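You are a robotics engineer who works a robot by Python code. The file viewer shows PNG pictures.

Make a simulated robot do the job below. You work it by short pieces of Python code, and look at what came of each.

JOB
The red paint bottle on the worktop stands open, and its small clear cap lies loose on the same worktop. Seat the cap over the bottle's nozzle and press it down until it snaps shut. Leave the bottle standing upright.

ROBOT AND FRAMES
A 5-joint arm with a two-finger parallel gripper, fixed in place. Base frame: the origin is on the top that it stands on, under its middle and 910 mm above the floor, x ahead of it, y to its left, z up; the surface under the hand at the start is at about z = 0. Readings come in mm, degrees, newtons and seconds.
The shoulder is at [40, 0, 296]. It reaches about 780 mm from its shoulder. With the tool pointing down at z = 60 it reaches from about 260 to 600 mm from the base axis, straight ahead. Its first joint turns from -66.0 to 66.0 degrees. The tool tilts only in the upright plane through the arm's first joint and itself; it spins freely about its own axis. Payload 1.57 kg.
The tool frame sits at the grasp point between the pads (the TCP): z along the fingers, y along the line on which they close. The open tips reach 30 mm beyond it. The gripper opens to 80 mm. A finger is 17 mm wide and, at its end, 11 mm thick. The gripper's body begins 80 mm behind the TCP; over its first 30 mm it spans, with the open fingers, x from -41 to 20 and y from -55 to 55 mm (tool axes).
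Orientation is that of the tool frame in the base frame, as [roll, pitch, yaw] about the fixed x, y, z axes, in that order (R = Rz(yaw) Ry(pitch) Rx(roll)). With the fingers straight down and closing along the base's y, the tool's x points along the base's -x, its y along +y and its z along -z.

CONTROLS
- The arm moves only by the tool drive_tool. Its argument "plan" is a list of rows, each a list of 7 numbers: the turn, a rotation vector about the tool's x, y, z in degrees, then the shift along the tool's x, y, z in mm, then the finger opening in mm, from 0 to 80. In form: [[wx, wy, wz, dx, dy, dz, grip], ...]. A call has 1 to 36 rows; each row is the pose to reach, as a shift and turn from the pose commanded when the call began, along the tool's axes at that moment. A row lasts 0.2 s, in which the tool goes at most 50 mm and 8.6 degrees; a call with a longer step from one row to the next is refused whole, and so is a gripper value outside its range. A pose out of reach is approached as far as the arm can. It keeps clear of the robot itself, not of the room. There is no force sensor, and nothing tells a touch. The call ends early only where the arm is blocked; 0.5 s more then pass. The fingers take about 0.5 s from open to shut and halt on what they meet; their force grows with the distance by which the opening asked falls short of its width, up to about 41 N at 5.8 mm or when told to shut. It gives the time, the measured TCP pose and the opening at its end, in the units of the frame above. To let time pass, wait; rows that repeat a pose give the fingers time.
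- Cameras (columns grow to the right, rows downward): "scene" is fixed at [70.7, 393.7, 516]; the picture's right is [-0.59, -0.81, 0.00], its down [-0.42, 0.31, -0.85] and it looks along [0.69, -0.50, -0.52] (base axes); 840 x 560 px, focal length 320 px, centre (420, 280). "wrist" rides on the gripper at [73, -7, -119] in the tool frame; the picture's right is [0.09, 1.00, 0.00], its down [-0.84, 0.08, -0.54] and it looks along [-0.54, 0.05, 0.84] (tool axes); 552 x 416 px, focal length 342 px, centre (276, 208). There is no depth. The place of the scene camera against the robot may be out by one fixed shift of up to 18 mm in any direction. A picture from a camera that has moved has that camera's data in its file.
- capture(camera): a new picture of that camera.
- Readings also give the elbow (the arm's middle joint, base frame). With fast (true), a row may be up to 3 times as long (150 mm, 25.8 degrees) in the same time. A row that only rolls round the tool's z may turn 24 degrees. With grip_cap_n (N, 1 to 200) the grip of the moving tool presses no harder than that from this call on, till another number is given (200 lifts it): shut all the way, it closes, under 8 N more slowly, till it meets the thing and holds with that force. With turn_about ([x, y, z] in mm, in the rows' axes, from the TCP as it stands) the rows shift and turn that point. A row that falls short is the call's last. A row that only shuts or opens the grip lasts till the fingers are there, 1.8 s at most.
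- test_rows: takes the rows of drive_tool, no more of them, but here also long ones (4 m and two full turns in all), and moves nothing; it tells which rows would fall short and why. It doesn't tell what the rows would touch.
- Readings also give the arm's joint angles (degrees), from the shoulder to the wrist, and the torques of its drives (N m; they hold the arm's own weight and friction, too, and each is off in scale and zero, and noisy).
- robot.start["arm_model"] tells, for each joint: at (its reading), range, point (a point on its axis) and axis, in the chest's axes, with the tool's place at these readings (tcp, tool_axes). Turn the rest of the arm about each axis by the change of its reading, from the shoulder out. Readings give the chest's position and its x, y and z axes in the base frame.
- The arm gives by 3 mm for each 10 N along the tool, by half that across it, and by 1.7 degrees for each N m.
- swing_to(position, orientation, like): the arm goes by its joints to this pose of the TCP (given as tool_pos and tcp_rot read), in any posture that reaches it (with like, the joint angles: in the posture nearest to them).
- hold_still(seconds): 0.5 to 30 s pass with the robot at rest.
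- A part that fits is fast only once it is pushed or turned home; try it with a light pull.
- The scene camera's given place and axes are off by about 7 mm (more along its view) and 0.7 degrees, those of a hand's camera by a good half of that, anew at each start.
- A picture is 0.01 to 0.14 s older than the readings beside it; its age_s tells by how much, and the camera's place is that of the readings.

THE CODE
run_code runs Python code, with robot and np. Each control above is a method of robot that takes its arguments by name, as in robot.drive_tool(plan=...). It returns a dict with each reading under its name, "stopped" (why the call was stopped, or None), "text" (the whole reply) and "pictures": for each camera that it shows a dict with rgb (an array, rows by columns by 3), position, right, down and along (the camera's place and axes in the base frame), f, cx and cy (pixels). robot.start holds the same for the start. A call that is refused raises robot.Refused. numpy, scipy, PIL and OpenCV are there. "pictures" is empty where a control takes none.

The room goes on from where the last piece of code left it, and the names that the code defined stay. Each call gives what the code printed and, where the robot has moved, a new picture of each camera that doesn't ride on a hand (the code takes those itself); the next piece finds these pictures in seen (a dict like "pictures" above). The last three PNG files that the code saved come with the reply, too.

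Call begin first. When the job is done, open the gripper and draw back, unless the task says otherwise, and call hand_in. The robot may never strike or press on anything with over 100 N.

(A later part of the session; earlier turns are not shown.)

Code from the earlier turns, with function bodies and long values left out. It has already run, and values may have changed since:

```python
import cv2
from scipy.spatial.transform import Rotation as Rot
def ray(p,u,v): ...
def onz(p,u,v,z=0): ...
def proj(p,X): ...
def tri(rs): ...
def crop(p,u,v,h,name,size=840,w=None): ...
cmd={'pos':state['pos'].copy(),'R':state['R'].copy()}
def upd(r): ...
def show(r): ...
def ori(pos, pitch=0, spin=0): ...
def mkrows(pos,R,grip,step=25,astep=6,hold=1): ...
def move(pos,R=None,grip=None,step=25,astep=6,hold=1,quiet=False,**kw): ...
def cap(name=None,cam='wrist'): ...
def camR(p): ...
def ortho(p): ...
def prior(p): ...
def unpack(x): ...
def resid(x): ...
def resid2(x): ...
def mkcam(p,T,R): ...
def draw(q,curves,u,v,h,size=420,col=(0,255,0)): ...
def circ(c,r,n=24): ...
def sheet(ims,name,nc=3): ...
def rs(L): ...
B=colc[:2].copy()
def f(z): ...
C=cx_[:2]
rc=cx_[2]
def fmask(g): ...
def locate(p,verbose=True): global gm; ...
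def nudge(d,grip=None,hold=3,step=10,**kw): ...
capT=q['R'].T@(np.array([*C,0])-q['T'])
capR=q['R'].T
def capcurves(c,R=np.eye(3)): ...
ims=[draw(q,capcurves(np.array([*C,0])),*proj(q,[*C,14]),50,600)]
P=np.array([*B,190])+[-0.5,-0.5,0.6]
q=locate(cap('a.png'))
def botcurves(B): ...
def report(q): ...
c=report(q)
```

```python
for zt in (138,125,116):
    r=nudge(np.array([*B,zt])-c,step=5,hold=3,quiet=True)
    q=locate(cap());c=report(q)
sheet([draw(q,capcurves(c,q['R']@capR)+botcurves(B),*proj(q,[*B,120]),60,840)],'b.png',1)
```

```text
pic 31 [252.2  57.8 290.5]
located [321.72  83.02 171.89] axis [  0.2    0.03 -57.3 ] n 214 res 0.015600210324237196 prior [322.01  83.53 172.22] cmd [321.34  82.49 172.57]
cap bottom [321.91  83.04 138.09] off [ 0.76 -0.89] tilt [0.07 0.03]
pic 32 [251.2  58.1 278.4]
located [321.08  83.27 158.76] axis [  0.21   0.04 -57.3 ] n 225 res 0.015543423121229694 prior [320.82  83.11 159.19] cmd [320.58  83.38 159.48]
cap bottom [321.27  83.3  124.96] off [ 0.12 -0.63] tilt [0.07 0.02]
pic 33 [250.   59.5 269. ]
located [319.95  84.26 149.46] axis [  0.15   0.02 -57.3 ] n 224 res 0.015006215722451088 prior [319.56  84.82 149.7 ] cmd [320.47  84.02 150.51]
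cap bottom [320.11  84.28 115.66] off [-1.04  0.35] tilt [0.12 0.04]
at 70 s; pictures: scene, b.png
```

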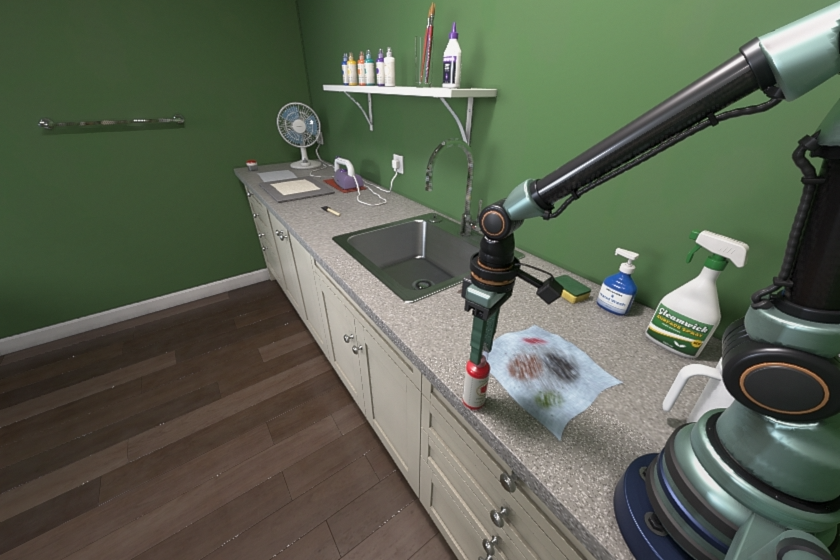

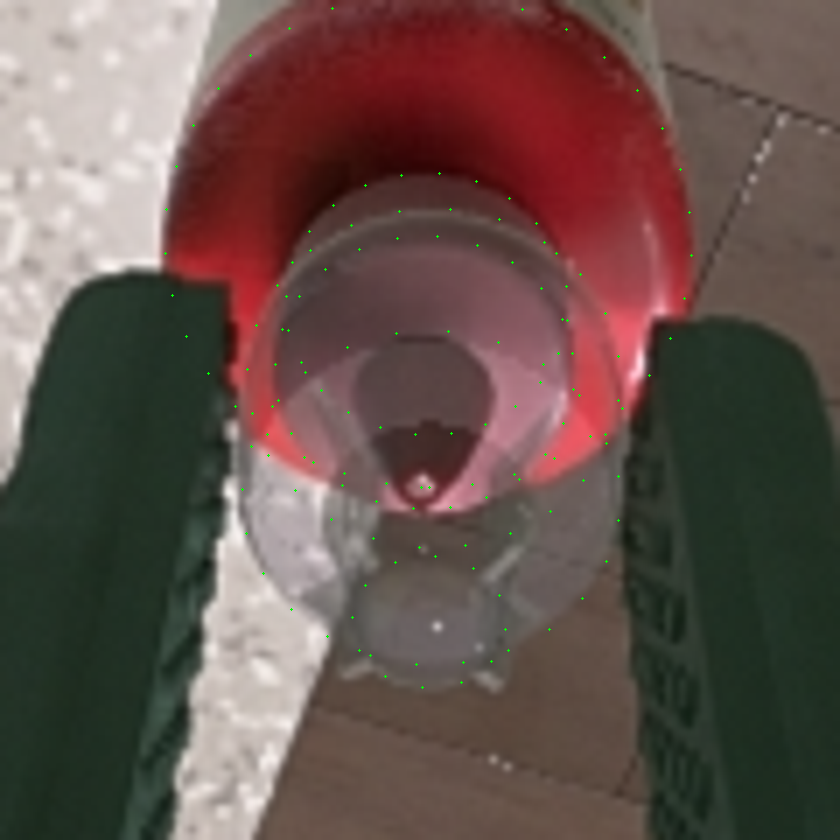

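```python
for it in range(4):
    e=np.array([*B,115])-c
    if np.linalg.norm(e[:2])<0.3: break
    r=nudge(e*0.7,step=5,hold=3,quiet=True)
    q=locate(cap());c=report(q)
sheet([draw(q,capcurves(c,q['R']@capR)+botcurves(B),*proj(q,[*B,120]),60,840)],'b.png',1)
```

```text
pic 34 [251.4  58.3 268.1]
located [320.82  83.61 148.55] axis [  0.16   0.02 -57.3 ] n 220 res 0.015758353301905004 prior [320.68  84.12 148.8 ] cmd [321.2   83.77 150.05]
cap bottom [320.98  83.63 114.75] off [-0.17 -0.31] tilt [0.11 0.03]
pic 35 [251.5  58.9 267.6]
located [321.36  84.49 148.5 ] axis [  0.16   0.02 -57.3 ] n 223 res 0.013843029183504996 prior [321.06  84.81 149.1 ] cmd [321.32  83.99 150.23]
cap bottom [321.52  84.51 114.7 ] off [0.37 0.57] tilt [0.11 0.04]
pic 36 [252.3  58.4 268.4]
located [320.76  83.59 149.5 ] axis [  0.15   0.03 -57.3 ] n 221 res 0.014525706992856158 prior [321.13  83.62 150.02] cmd [321.06  83.59 150.44]
cap bottom [320.92  83.62 115.7 ] off [-0.23 -0.32] tilt [0.12 0.03]
pic 37 [252.9  57.7 268.2]
located [321.6   83.04 148.48] axis [  0.15   0.01 -57.3 ] n 229 res 0.014707310296174114 prior [321.52  83.27 148.55] cmd [321.22  83.81 149.94]
cap bottom [321.76  83.06 114.68] off [ 0.61 -0.88] tilt [0.12 0.04]
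at 74 s; pictures: scene, b.png
```

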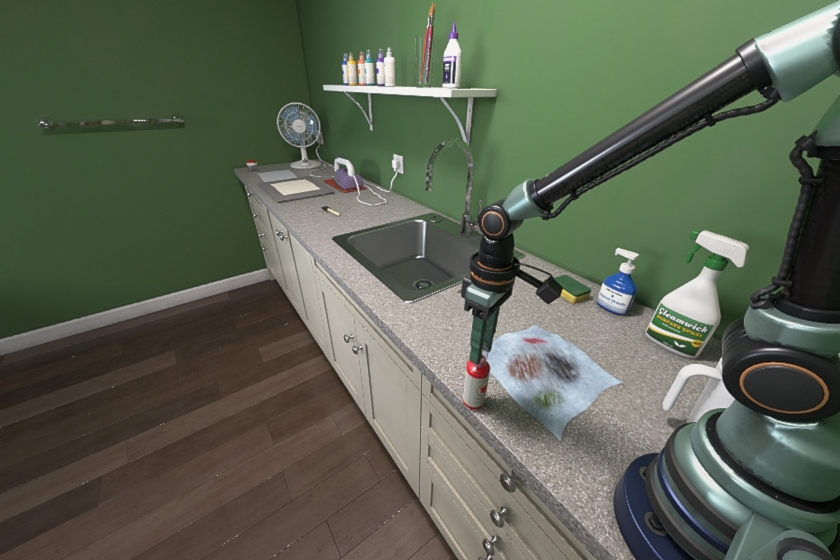

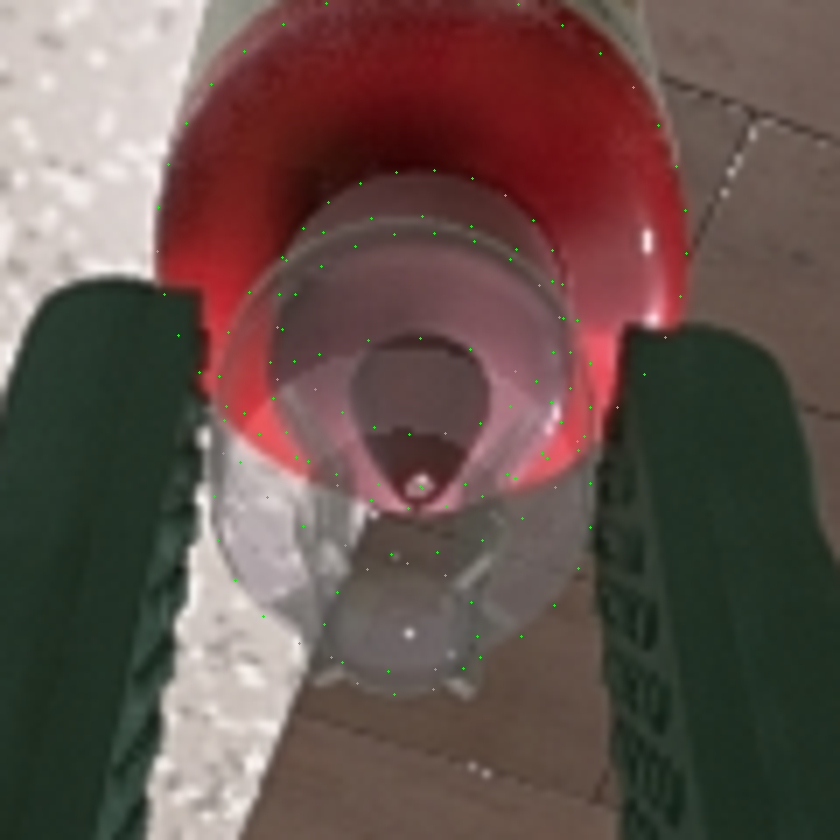

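```python
ims=[]
for zc in (147,144,141):
    r=nudge(np.array([321.0,83.75,zc])-cmd['pos'],step=2,hold=2,quiet=True)
    q=locate(cap());c=report(q);print(r['joint torques'],r['grip_width'])
    ims.append(draw(q,capcurves(c,q['R']@capR)+botcurves(B),*proj(q,[*B,112]),56,560))
    if abs(c[2]+35-zc)>2 or np.linalg.norm(c[:2]-B)>1.5: break
sheet(ims,'b.png',3)
```

```text
pic 38 [252.1  58.9 266.7]
located [321.53  84.5  147.72] axis [  0.14   0.01 -57.3 ] n 228 res 0.015658627440146233 prior [321.57  84.52 148.12] cmd [321.    83.75 147.  ]
cap bottom [321.69  84.52 113.92] off [0.53 0.58] tilt [0.14 0.05]
[-0.33, -2.2, -0.38, -2.87, 0.01, -0.15, 0.12] 26.0
pic 39 [251.5  58.8 267.1]
located [321.71  83.77 147.43] axis [  0.19   0.03 -57.3 ] n 229 res 0.016700325907351043 prior [321.5   83.93 148.22] cmd [321.    83.75 144.  ]
cap bottom [321.89  83.8  113.63] off [ 0.74 -0.14] tilt [0.09 0.03]
[0.31, -0.73, -0.48, -1.42, 0.0, -0.21, 0.12] 26.0
at 76 s; pictures: scene, b.png
```

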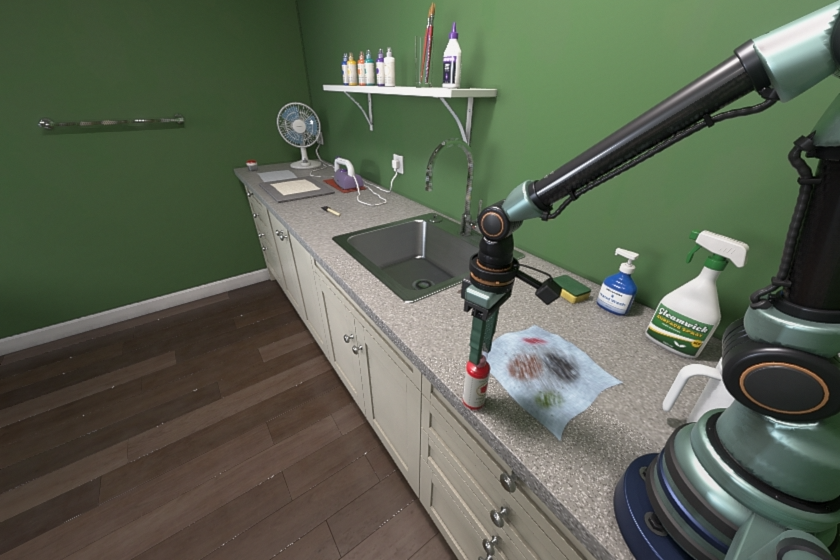

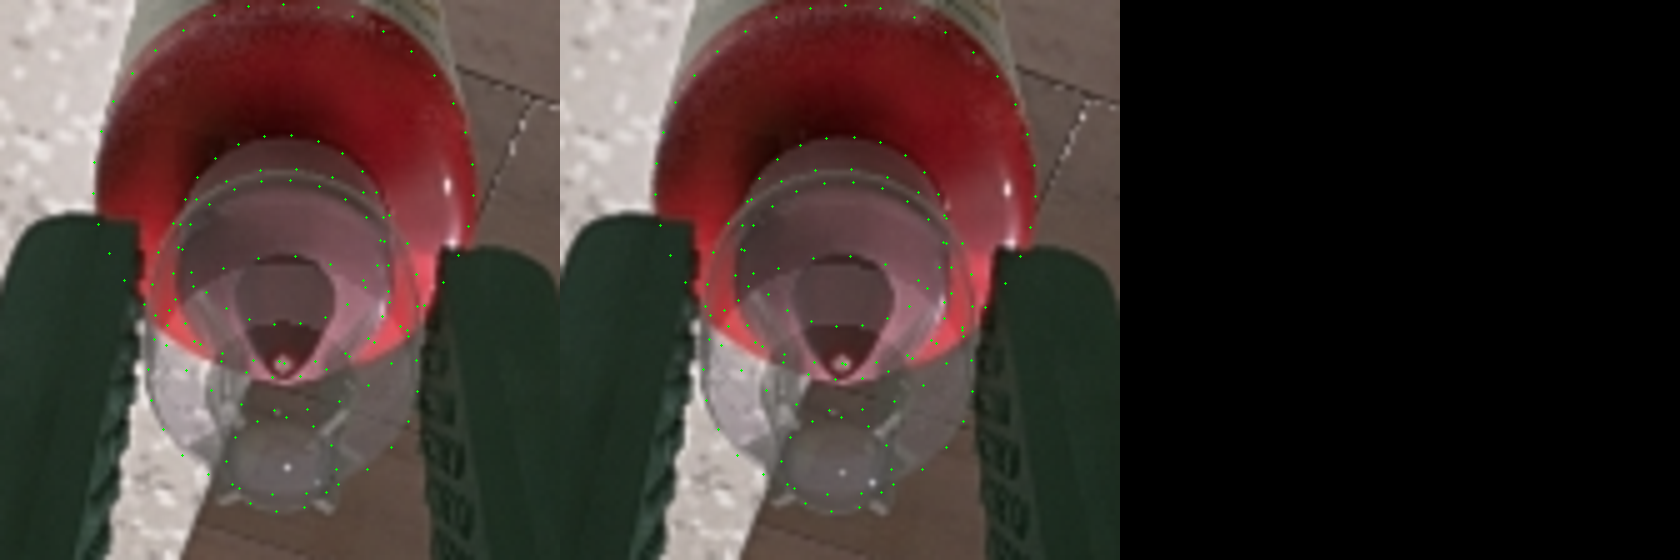

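```python
q39=q
sheet([draw(q,[],*proj(q,[*B,116]),45,900)],'a.png',1)
r=nudge(np.array([321.0,83.75,151])-cmd['pos'],step=2,hold=2,quiet=True)
q=locate(cap());c=report(q);print(r['joint torques'],r['grip_width'])
sheet([draw(q,capcurves(c,q['R']@capR)+botcurves(B),*proj(q,[*B,116]),45,900)],'b.png',1)
crop(seen['scene'],478,365,45,'c.png')
```

```text
pic 40 [249.8  57.5 268.7]
located [320.07  83.72 149.75] axis [  0.15   0.02 -57.3 ] n 224 res 0.016546209218219587 prior [319.43  83.08 150.37] cmd [321.    83.75 151.  ]
cap bottom [320.23  83.74 115.95] off [-0.92 -0.19] tilt [0.12 0.04]
[-0.11, -2.89, -0.47, -3.72, 0.01, -0.03, 0.11] 26.0
c.png origin 433 320 scale 9.333333333333334
at 77 s; pictures: scene, a.png, b.png, c.png
```

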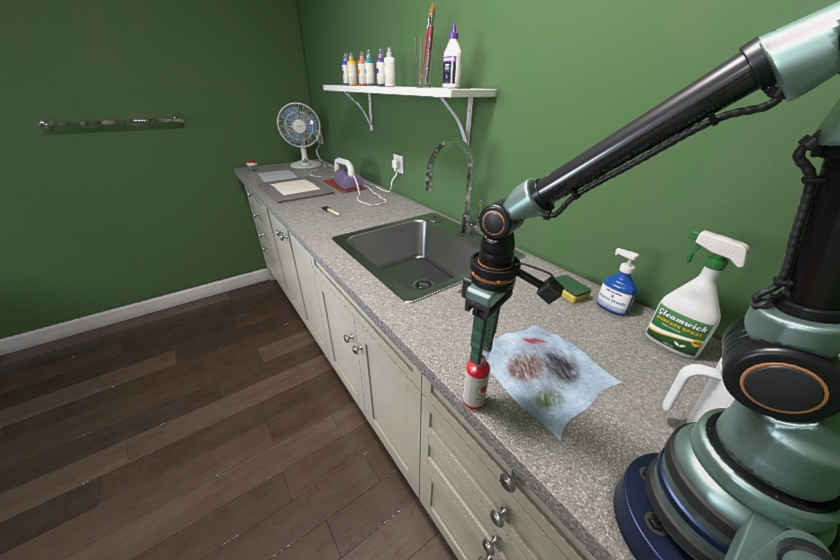

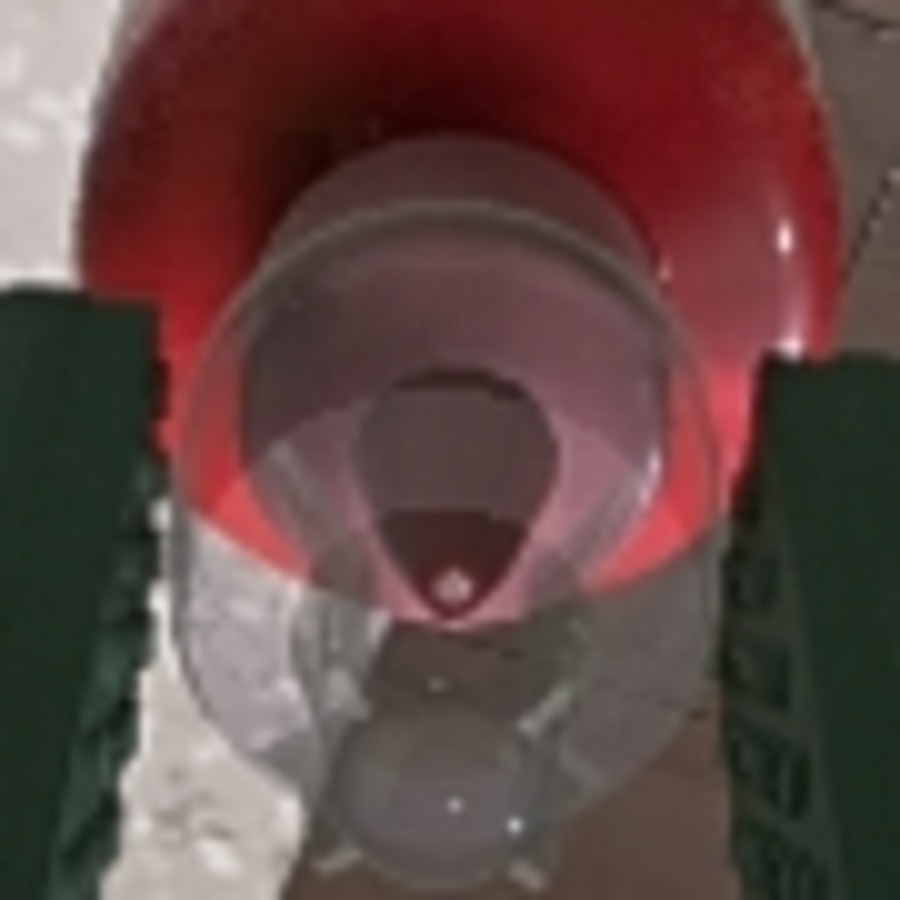

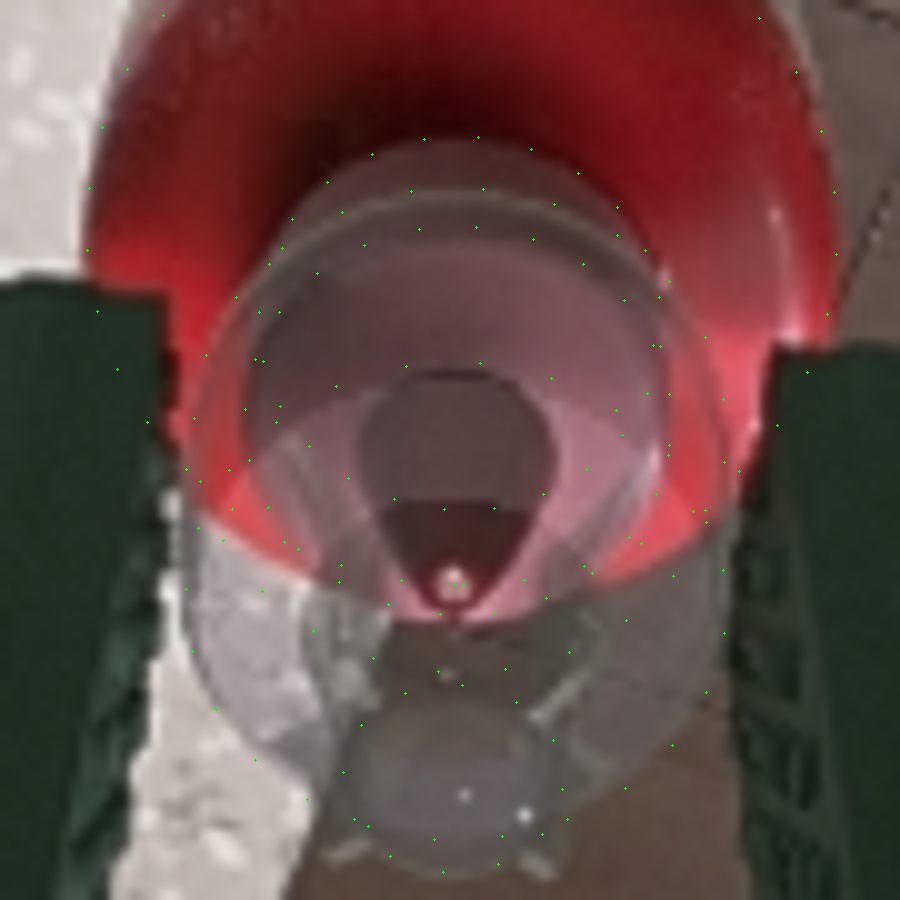

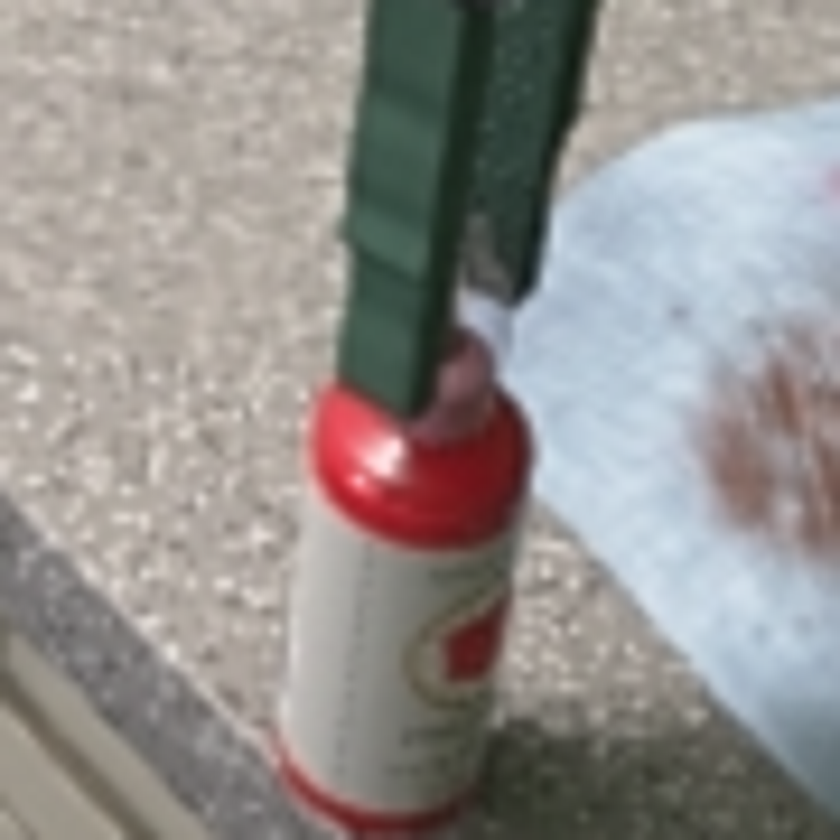

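```python
log=[]
for it in range(6):
    r=nudge(np.array([321.0,83.75,146.6])-cmd['pos'],step=2,hold=2,quiet=True)
    q=locate(cap(),False);c=report(q);print(r['joint torques'])
    log.append(c-[*B,0])
    if c[2]<112.6 or np.linalg.norm(c[:2]-B)<0.25: break
    r=nudge(np.array([321.0,83.75,150.5])-cmd['pos'],step=4,hold=1,quiet=True)
print(np.array(log))
sheet([draw(q,capcurves(c,q['R']@capR)+botcurves(B),*proj(q,[*B,116]),45,900)],'b.png',1)
```

```text
pic 41 [251.1  59.8 267.3]
cap bottom [321.4   84.6  114.05] off [0.24 0.66] tilt [0.03 0.02]
[-0.19, -1.78, -0.46, -2.62, 0.01, -0.13, 0.12]
pic 42 [252.3  59.5 267.2]
cap bottom [321.84  84.35 113.8 ] off [0.69 0.42] tilt [0.14 0.05]
[-0.14, -2.0, -0.42, -2.48, 0.02, -0.22, 0.14]
pic 43 [251.6  58.8 264.2]
cap bottom [321.38  84.05 111.64] off [0.23 0.11] tilt [0.16 0.05]
[-0.06, -2.92, -0.46, -3.38, 0.0, -0.14, 0.13]
[[  0.24   0.66 114.05]
 [  0.69   0.42 113.8 ]
 [  0.23   0.11 111.64]]
at 81 s; pictures: scene, b.png
```

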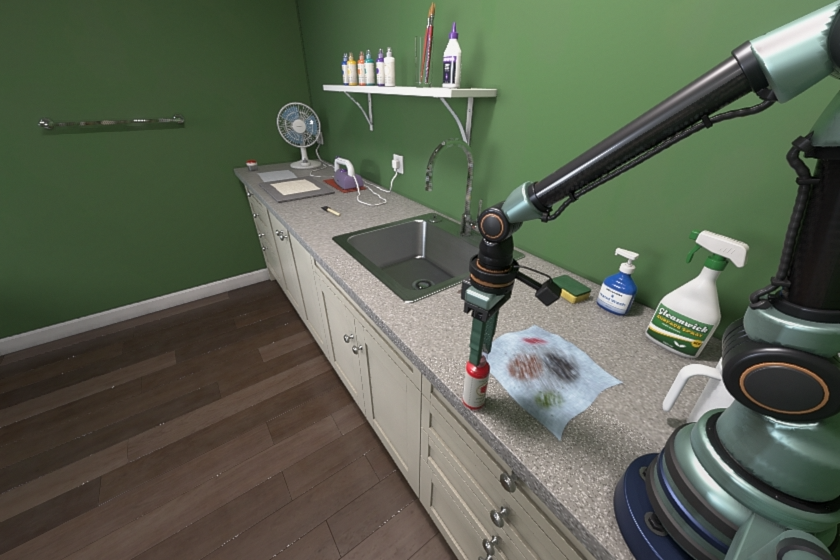

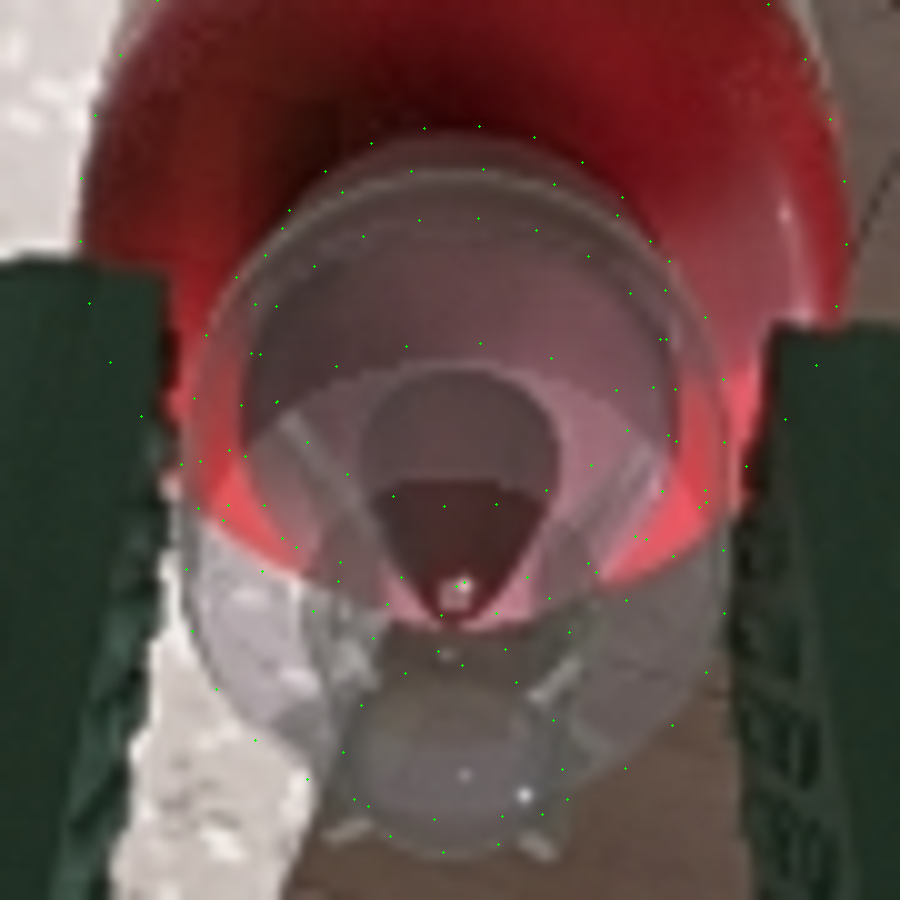

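```python
ims=[]
for zc in (142,138.5,135.5):
    r=nudge(np.array([321.0,83.7,zc])-cmd['pos'],step=2,hold=2,quiet=True)
    q=locate(cap(),False);c=report(q);print(zc,'lag',c[2]+35-zc,r['joint torques'],r['grip_width'])
    ims.append(draw(q,capcurves(c,q['R']@capR)+botcurves(B),*proj(q,[*B,108]),60,560))
    if abs(c[2]+35-zc)>1.5 or np.linalg.norm(c[:2]-B)>1.5: break
sheet(ims,'b.png',len(ims))
```

```text
pic 44 [251.5  58.5 261.2]
cap bottom [321.3   84.01 107.73] off [0.15 0.07] tilt [0.15 0.05]
142 lag 0.7281000245006339 [-0.03, -2.82, -0.49, -3.36, -0.02, -0.13, 0.11] 26.0
pic 45 [251.4  58.1 258.5]
cap bottom [321.17  83.96 104.49] off [0.02 0.03] tilt [0.13 0.04]
138.5 lag 0.9858089762206816 [-0.05, -2.88, -0.48, -3.17, 0.0, -0.08, 0.12] 26.0
pic 46 [251.5  56.7 253.9]
cap bottom [320.99  83.41 100.95] off [-0.17 -0.52] tilt [0.09 0.03]
135.5 lag 0.45090552876325773 [0.03, -2.5, -0.57, -3.1, 0.01, 0.02, 0.13] 26.0
at 84 s; pictures: scene, b.png
```

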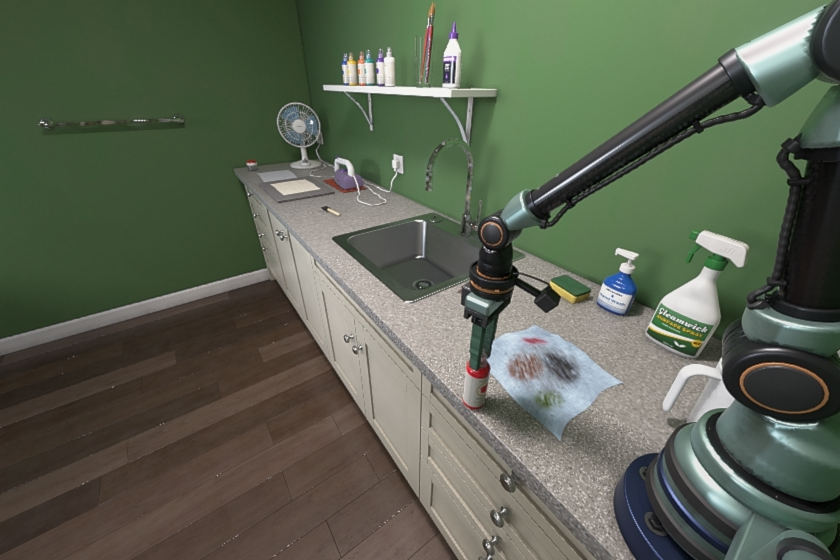

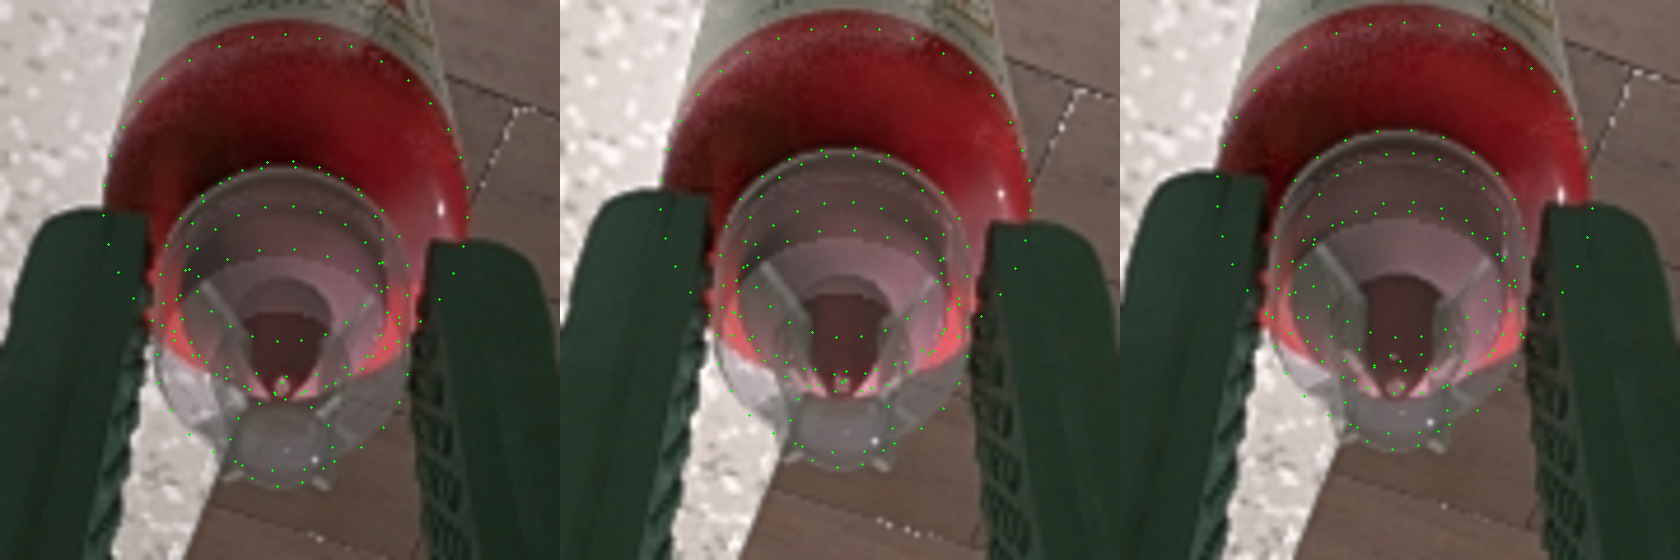

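```python
r=nudge([0,0,0],grip=0,hold=3,grip_cap_n=32,quiet=True)
ims=[]
for zc in (133.5,131.5,129.5):
    r=nudge(np.array([321.0,83.75,zc])-cmd['pos'],step=2,hold=2,quiet=True)
    q=locate(cap(),False);c=report(q);print(zc,'lag',c[2]+34.5-zc,r['joint torques'],r['grip_width'])
    ims.append(draw(q,capcurves(c,q['R']@capR)+botcurves(B),*proj(q,[*B,108]),60,560))
    if abs(c[2]+34.5-zc)>6 or np.linalg.norm(c[:2]-B)>1.5: break
sheet(ims,'b.png',len(ims))
```

```text
pic 47 [250.7  58.1 252.4]
cap bottom [320.94  83.49  98.91] off [-0.21 -0.45] tilt [0.07 0.02]
133.5 lag -0.09192041048891042 [0.21, -2.81, -0.43, -3.0, 0.0, 0.0, 0.13] 26.0
pic 48 [250.8  58.3 251.9]
cap bottom [321.21  83.71  98.47] off [ 0.05 -0.22] tilt [0.04 0.02]
131.5 lag 1.470510760093788 [0.18, -1.91, -0.46, -2.35, 0.01, -0.03, 0.14] 26.0
pic 49 [251.3  57.9 251.3]
cap bottom [321.75  83.89  98.5 ] off [ 0.59 -0.04] tilt [-0.04 -0.01]
129.5 lag 3.5019049144420364 [0.05, -0.77, -0.51, -1.21, 0.0, -0.33, 0.14] 26.0
at 87 s; pictures: scene, b.png
```

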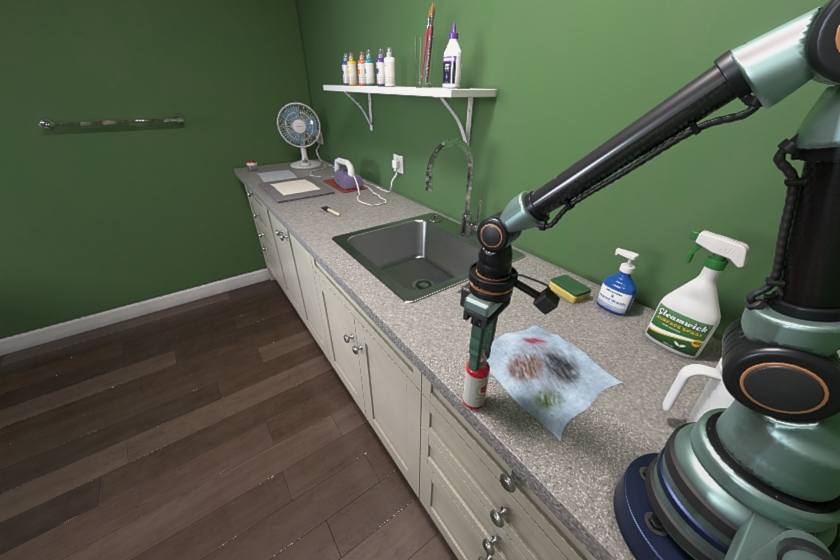

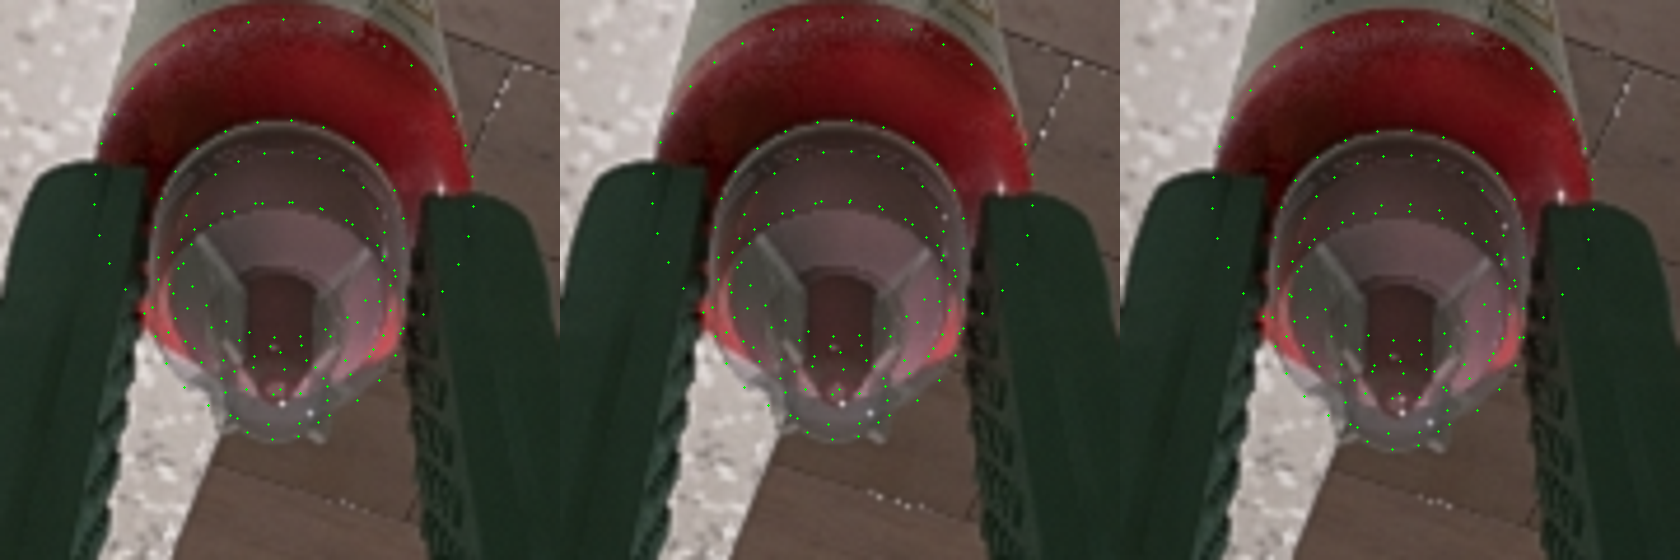

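```python
ims=[]
for zc in (127.5,125.5,123.5):
    r=nudge(np.array([320.7,83.7,zc])-cmd['pos'],step=2,hold=3,quiet=True)
    q=locate(cap(),False);c=report(q);print(zc,'lag',c[2]+34.5-zc,r['joint torques'],r['grip_width'])
    ims.append(draw(q,capcurves(c,q['R']@capR)+botcurves(B),*proj(q,[*B,108]),60,560))
    if np.linalg.norm(c[:2]-B)>1.8 or r['stopped']: break
sheet(ims,'b.png',len(ims))
```

```text
pic 50 [251.3  57.6 251.3]
cap bottom [321.8   83.64  98.5 ] off [ 0.65 -0.3 ] tilt [-0.08 -0.02]
127.5 lag 5.495764279885492 [0.59, -0.14, -0.37, -0.92, 0.0, -0.35, 0.14] 26.0
pic 51 [251.   57.7 251.1]
cap bottom [321.69  83.81  98.37] off [ 0.54 -0.13] tilt [-0.15 -0.04]
125.5 lag 7.372315055812095 [0.1, 0.91, -0.57, 0.25, 0.0, -0.35, 0.15] 26.0
pic 52 [251.3  57.8 251.1]
cap bottom [321.9   83.88  98.33] off [ 0.75 -0.06] tilt [-0.09 -0.01]
123.5 lag 9.327114277228446 [0.04, 1.97, -0.47, 0.89, 0.01, -0.67, 0.14] 26.0
at 90 s; pictures: scene, b.png
```

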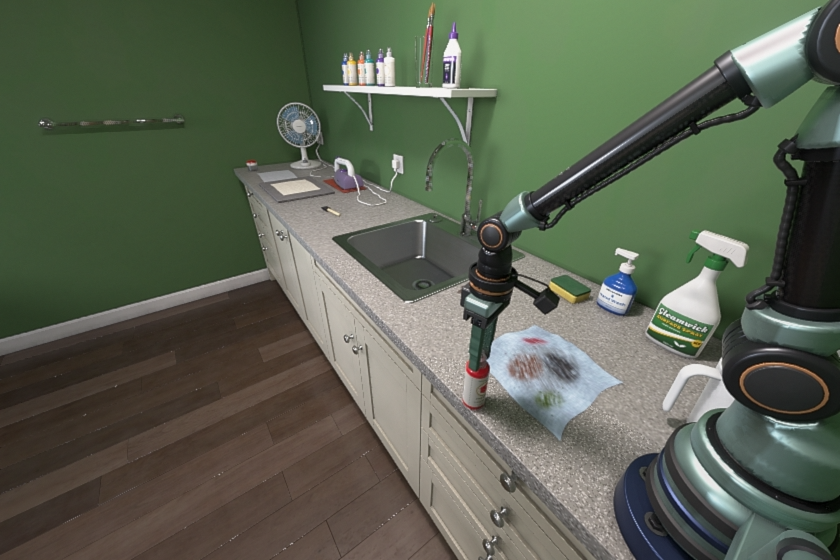

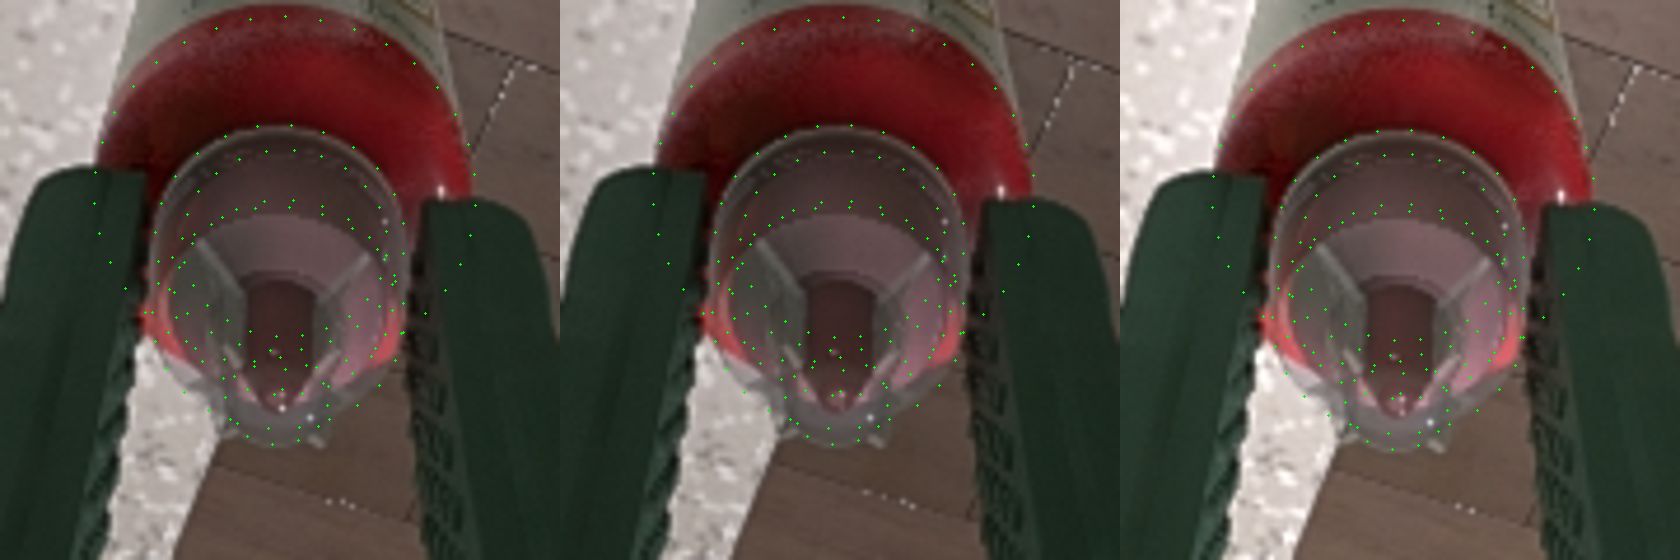

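```python
r=nudge(np.array([321.0,83.7,132.8])-cmd['pos'],step=3,hold=2,quiet=True)
qa=locate(cap(),False);c=report(qa);print(r['joint torques'])
sa=cap(cam='scene')
r=nudge(np.array([321.0,83.6,136.8])-cmd['pos'],step=1,hold=3,quiet=True)
qb=locate(cap(),False);c=report(qb);print(r['joint torques'])
sb=cap(cam='scene')
sheet([draw(qa,[],270,150,80,640),draw(qb,[],270,150,80,640)],'a.png',2)
sheet([draw(sa,[],477,380,40,640),draw(sb,[],477,380,40,640)],'b.png',2)
def shift(a,b,box):
    x0,y0,x1,y1=box
    A=cv2.cvtColor(a['rgb'],cv2.COLOR_RGB2GRAY).astype(np.float32);Bb=cv2.cvtColor(b['rgb'],cv2.COLOR_RGB2GRAY).astype(np.float32)
    c_=cv2.matchTemplate(Bb[y0-6:y1+6,x0-6:x1+6],A[y0:y1,x0:x1],cv2.TM_CCOEFF_NORMED);k=np.unravel_index(c_.argmax(),c_.shape)
    dy=0.5*(c_[k[0]-1,k[1]]-c_[k[0]+1,k[1]])/(c_[k[0]-1,k[1]]-2*c_[k]+c_[k[0]+1,k[1]])
    dx=0.5*(c_[k[0],k[1]-1]-c_[k[0],k[1]+1])/(c_[k[0],k[1]-1]-2*c_[k]+c_[k[0],k[1]+1])
    return k[1]-6+dx,k[0]-6+dy,c_[k]
print('label in wrist',shift(qa,qb,(252,92,292,118)),'if left behind',proj(qb,[B[0]-20,B[1]-5,60])-proj(qa,[B[0]-20,B[1]-5,60]))
print('bottle in scene',shift(sa,sb,(466,372,486,400)))
```

```text
pic 53 [251.6  58.  251.8]
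cap bottom [321.99  83.97  98.88] off [0.83 0.03] tilt [-0.05  0.  ]
[-0.01, -2.0, -0.44, -2.59, 0.03, -0.06, 0.11]
pic 54 [ 70.6 393.7 516. ]
pic 55 [250.8  57.9 254.5]
cap bottom [320.72  83.61 102.14] off [-0.44 -0.33] tilt [0.11 0.03]
[-0.1, -3.13, -0.46, -3.92, 0.0, -0.03, 0.13]
pic 56 [ 70.6 393.7 516. ]
label in wrist (np.float64(-0.09812358766794205), np.float64(-0.9120436757802963), np.float32(0.9499277)) if left behind [-0.22  0.97]
bottle in scene (np.float64(0.8068951815366745), np.float64(-0.24457748234272003), np.float32(0.99237883))
at 93 s; pictures: scene, a.png, b.png
```

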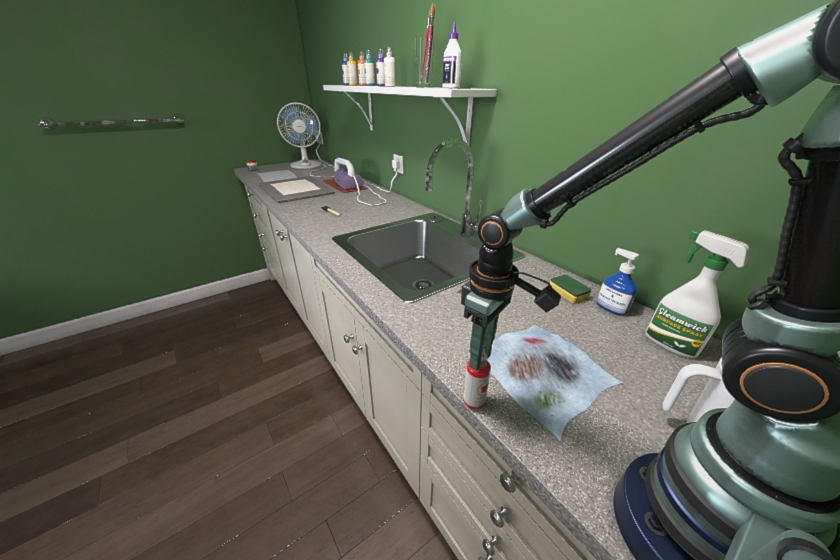

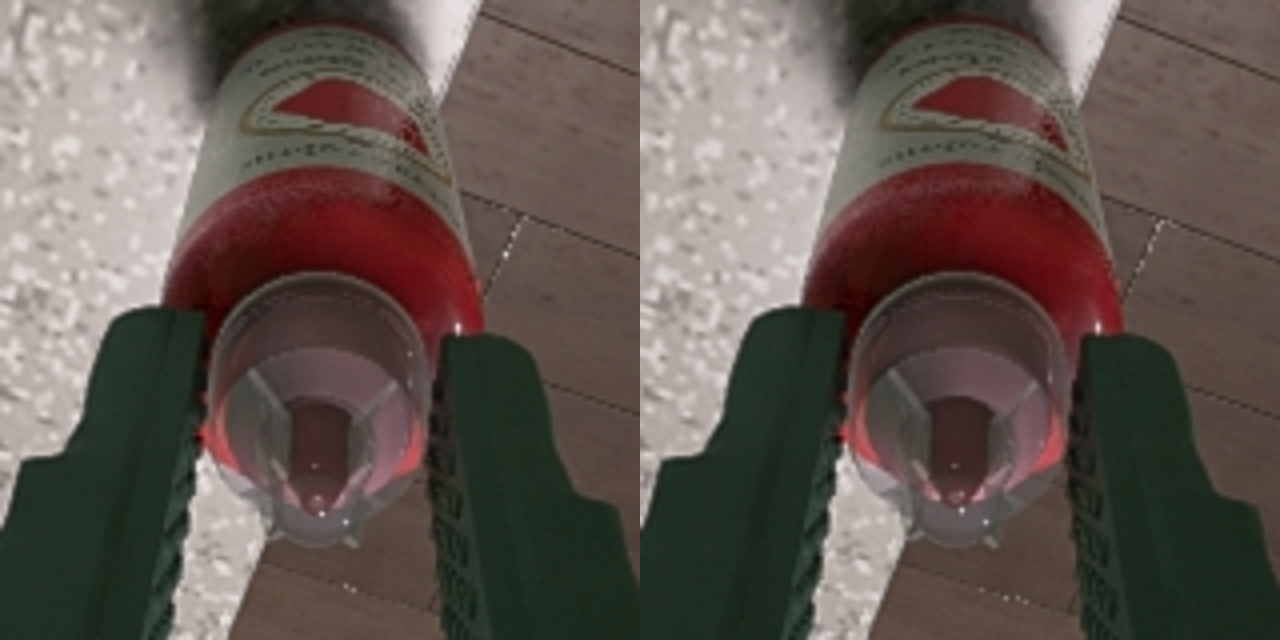

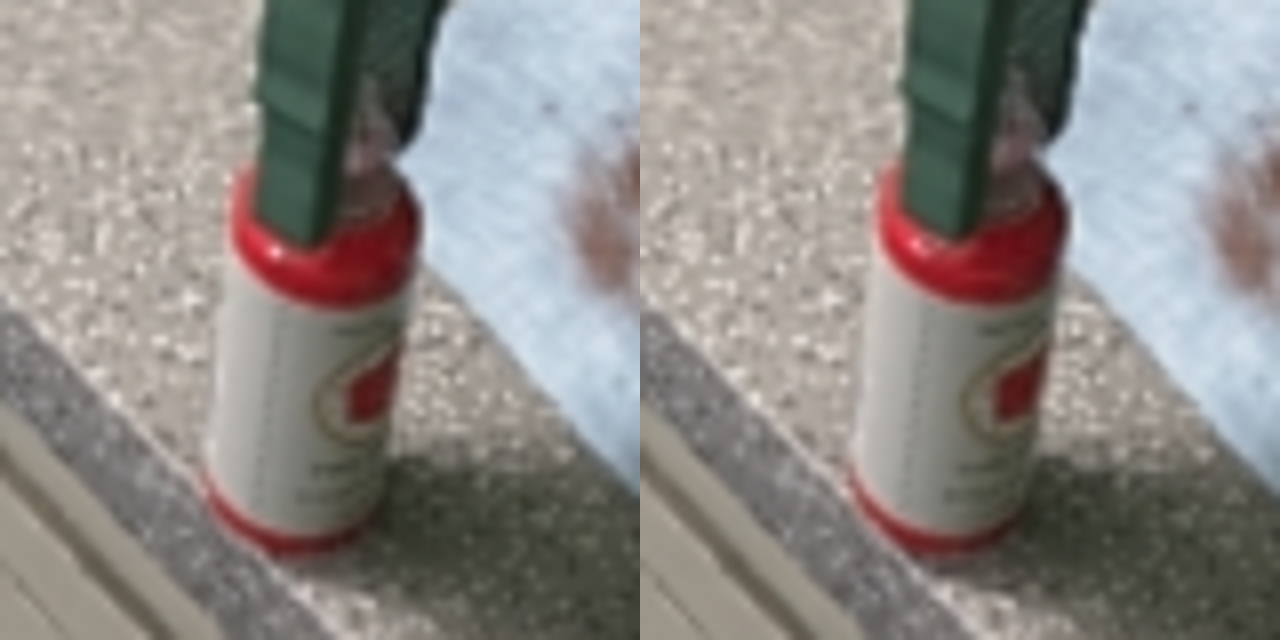

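```python
r=nudge(np.array([321.0,83.4,141])-cmd['pos'],step=1,hold=3,quiet=True)
r=robot.hold_still(seconds=2);upd(r)
qc=locate(cap(),False);c=report(qc);print(r['joint torques'])
sc=cap(cam='scene')
sheet([draw(qa,[],270,150,80,640),draw(qc,[],270,150,80,640)],'a.png',2)
sheet([draw(sa,[],477,380,40,640),draw(sc,[],477,380,40,640)],'b.png',2)
print('label in wrist',shift(qa,qc,(252,92,292,118)),'if left behind',proj(qc,[B[0]-20,B[1]-5,60])-proj(qa,[B[0]-20,B[1]-5,60]))
print('nozzle in wrist',shift(qa,qc,(262,165,278,200)))
print('bottle in scene',shift(sa,sc,(469,372,485,406)),'if carried',proj(sa,np.array([*B,50])+qc['T']-qa['T'])-proj(sa,[*B,50]))
```

```text
pic 57 [250.2  57.2 258.4]
cap bottom [320.14  83.16 105.81] off [-1.01 -0.78] tilt [0.12 0.03]
[0.07, -3.23, -0.44, -3.81, 0.03, -0.03, 0.12]
pic 58 [ 70.6 393.7 516. ]
label in wrist (np.float64(-0.1464107483625412), np.float64(-0.914910763502121), np.float32(0.9404067)) if left behind [0.14 0.46]
nozzle in wrist (np.float64(-0.10194563865661621), np.float64(-1.0316462591290474), np.float32(0.93343574))
bottle in scene (np.float64(1.393262356519699), np.float64(-1.7696359604597092), np.float32(0.9790111)) if carried [ 1.39 -2.2 ]
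at 97 s; pictures: scene, a.png, b.png
```

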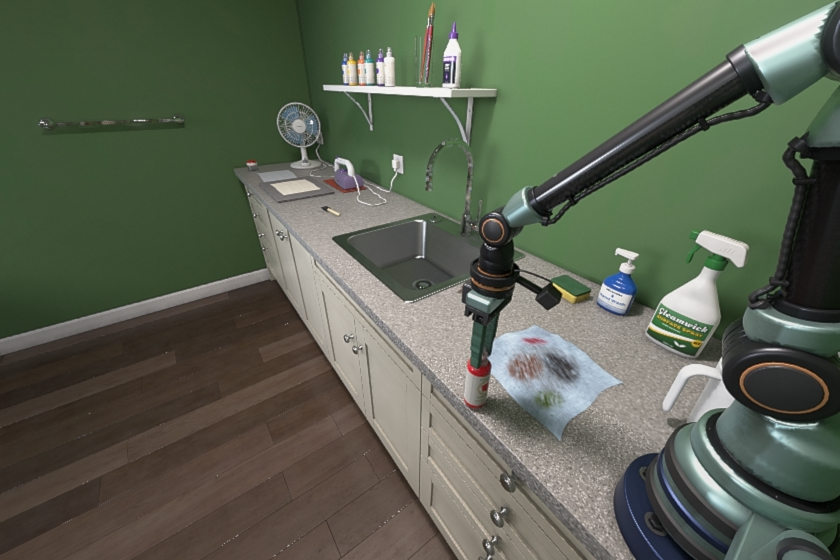

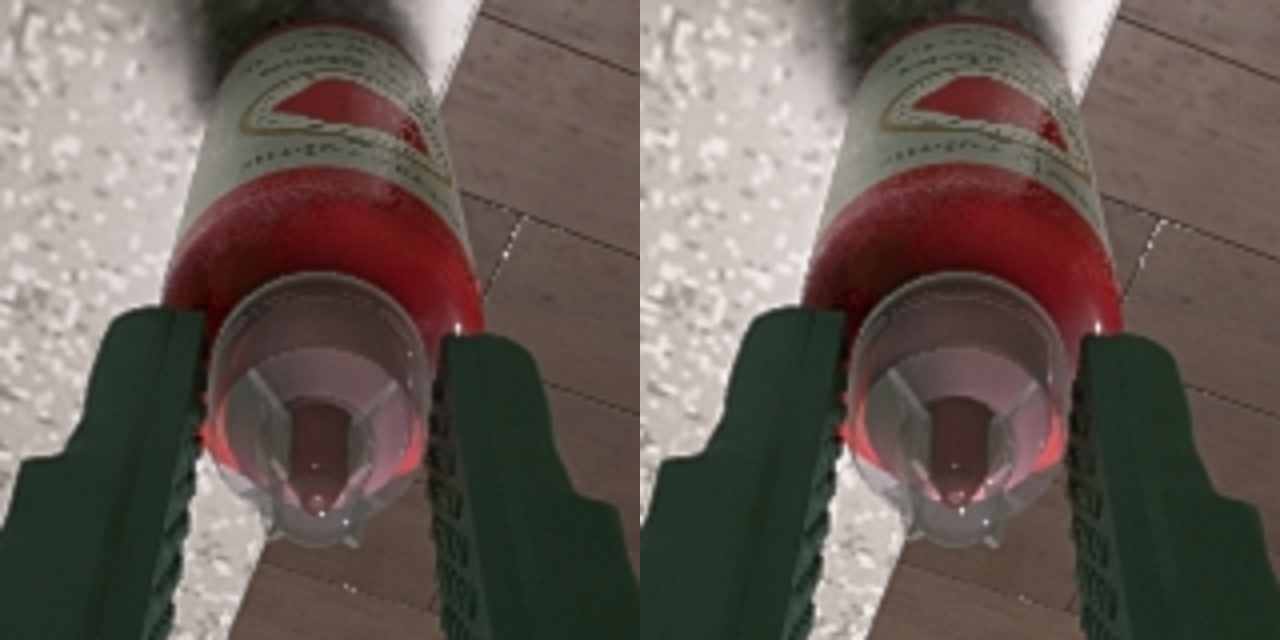

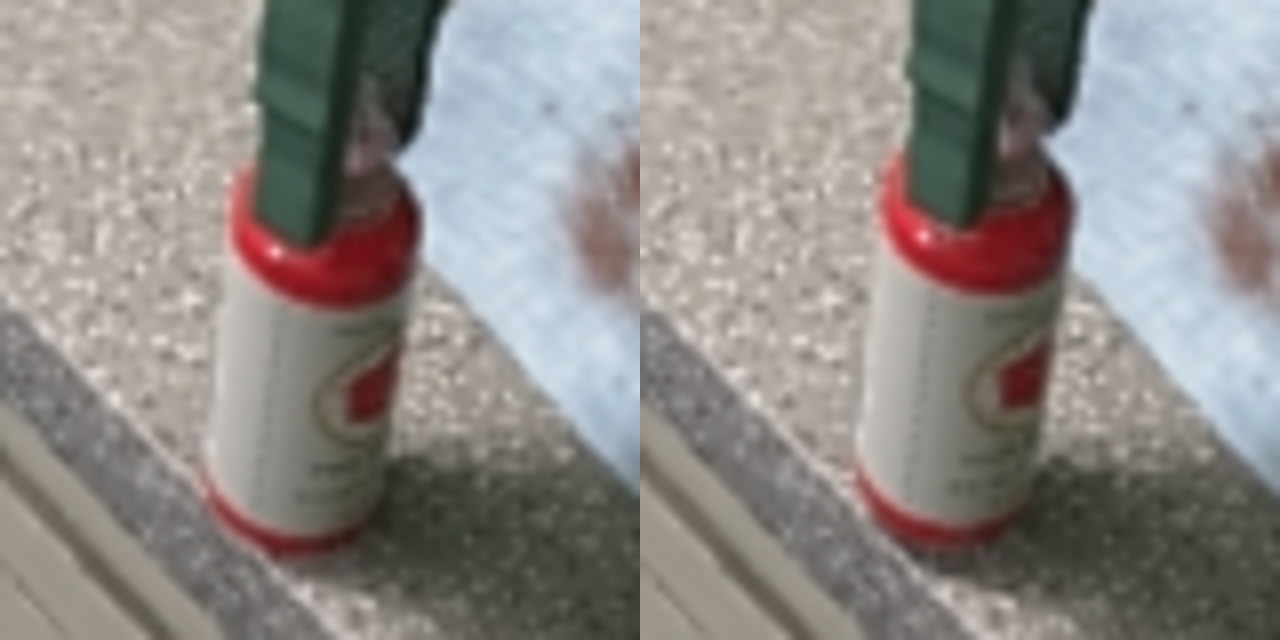

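```python
r=nudge(np.array([321.0,71.7,140])-cmd['pos'],step=2,hold=2,quiet=True)
q=locate(cap(),False);c=report(q);print(r['joint torques'],shift(qa,q,(262,165,278,200)),shift(qa,q,(252,92,292,118)))
ims=[]
for zc in (136,134,132):
    r=nudge(np.array([321.0,71.7,zc])-cmd['pos'],step=1,hold=2,quiet=True)
    q=locate(cap(),False);c=report(q);print(zc,'lag',c[2]+34.5-zc,r['joint torques'],np.array(shift(qa,q,(262,165,278,200))),np.array(shift(qa,q,(252,92,292,118))))
B2=c[:2].copy();q132=q
sheet([draw(qa,[],270,150,80,640),draw(q,[],270,150,80,640)],'a.png',2)
```

```text
pic 59 [249.7  48.  257.8]
cap bottom [320.7   71.7  105.39] off [ -0.46 -12.24] tilt [0.16 0.04]
[-0.37, -3.02, -0.53, -3.91, 0.01, -0.03, 0.14] (np.float64(-0.11317724734544754), np.float64(-0.9770026467740536), np.float32(0.9085025)) (np.float64(-0.13911379873752594), np.float64(-0.8956336975097656), np.float32(0.8936001))
pic 60 [249.3  49.1 254.6]
cap bottom [320.67  71.42 101.  ] off [ -0.48 -12.52] tilt [0.15 0.03]
136 lag -0.49831322426499014 [-0.02, -3.23, -0.47, -3.85, 0.02, 0.0, 0.13] [-0.12 -0.98  0.91] [-0.15 -0.89  0.89]
pic 61 [249.3  49.1 254.1]
cap bottom [320.68  71.41 100.54] off [ -0.47 -12.52] tilt [0.15 0.02]
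134 lag 1.041780341292963 [-0.09, -2.7, -0.41, -3.18, -0.01, -0.11, 0.12] [-0.12 -1.    0.91] [-0.2  -0.84  0.87]
pic 62 [249.4  49.2 254.1]
cap bottom [320.77  71.44 100.47] off [ -0.38 -12.49] tilt [0.16 0.03]
132 lag 2.9745581711760565 [-0.04, -1.7, -0.38, -2.68, 0.02, -0.28, 0.12] [-0.1  -0.99  0.91] [-0.2  -0.84  0.87]
at 102 s; pictures: scene, a.png
```

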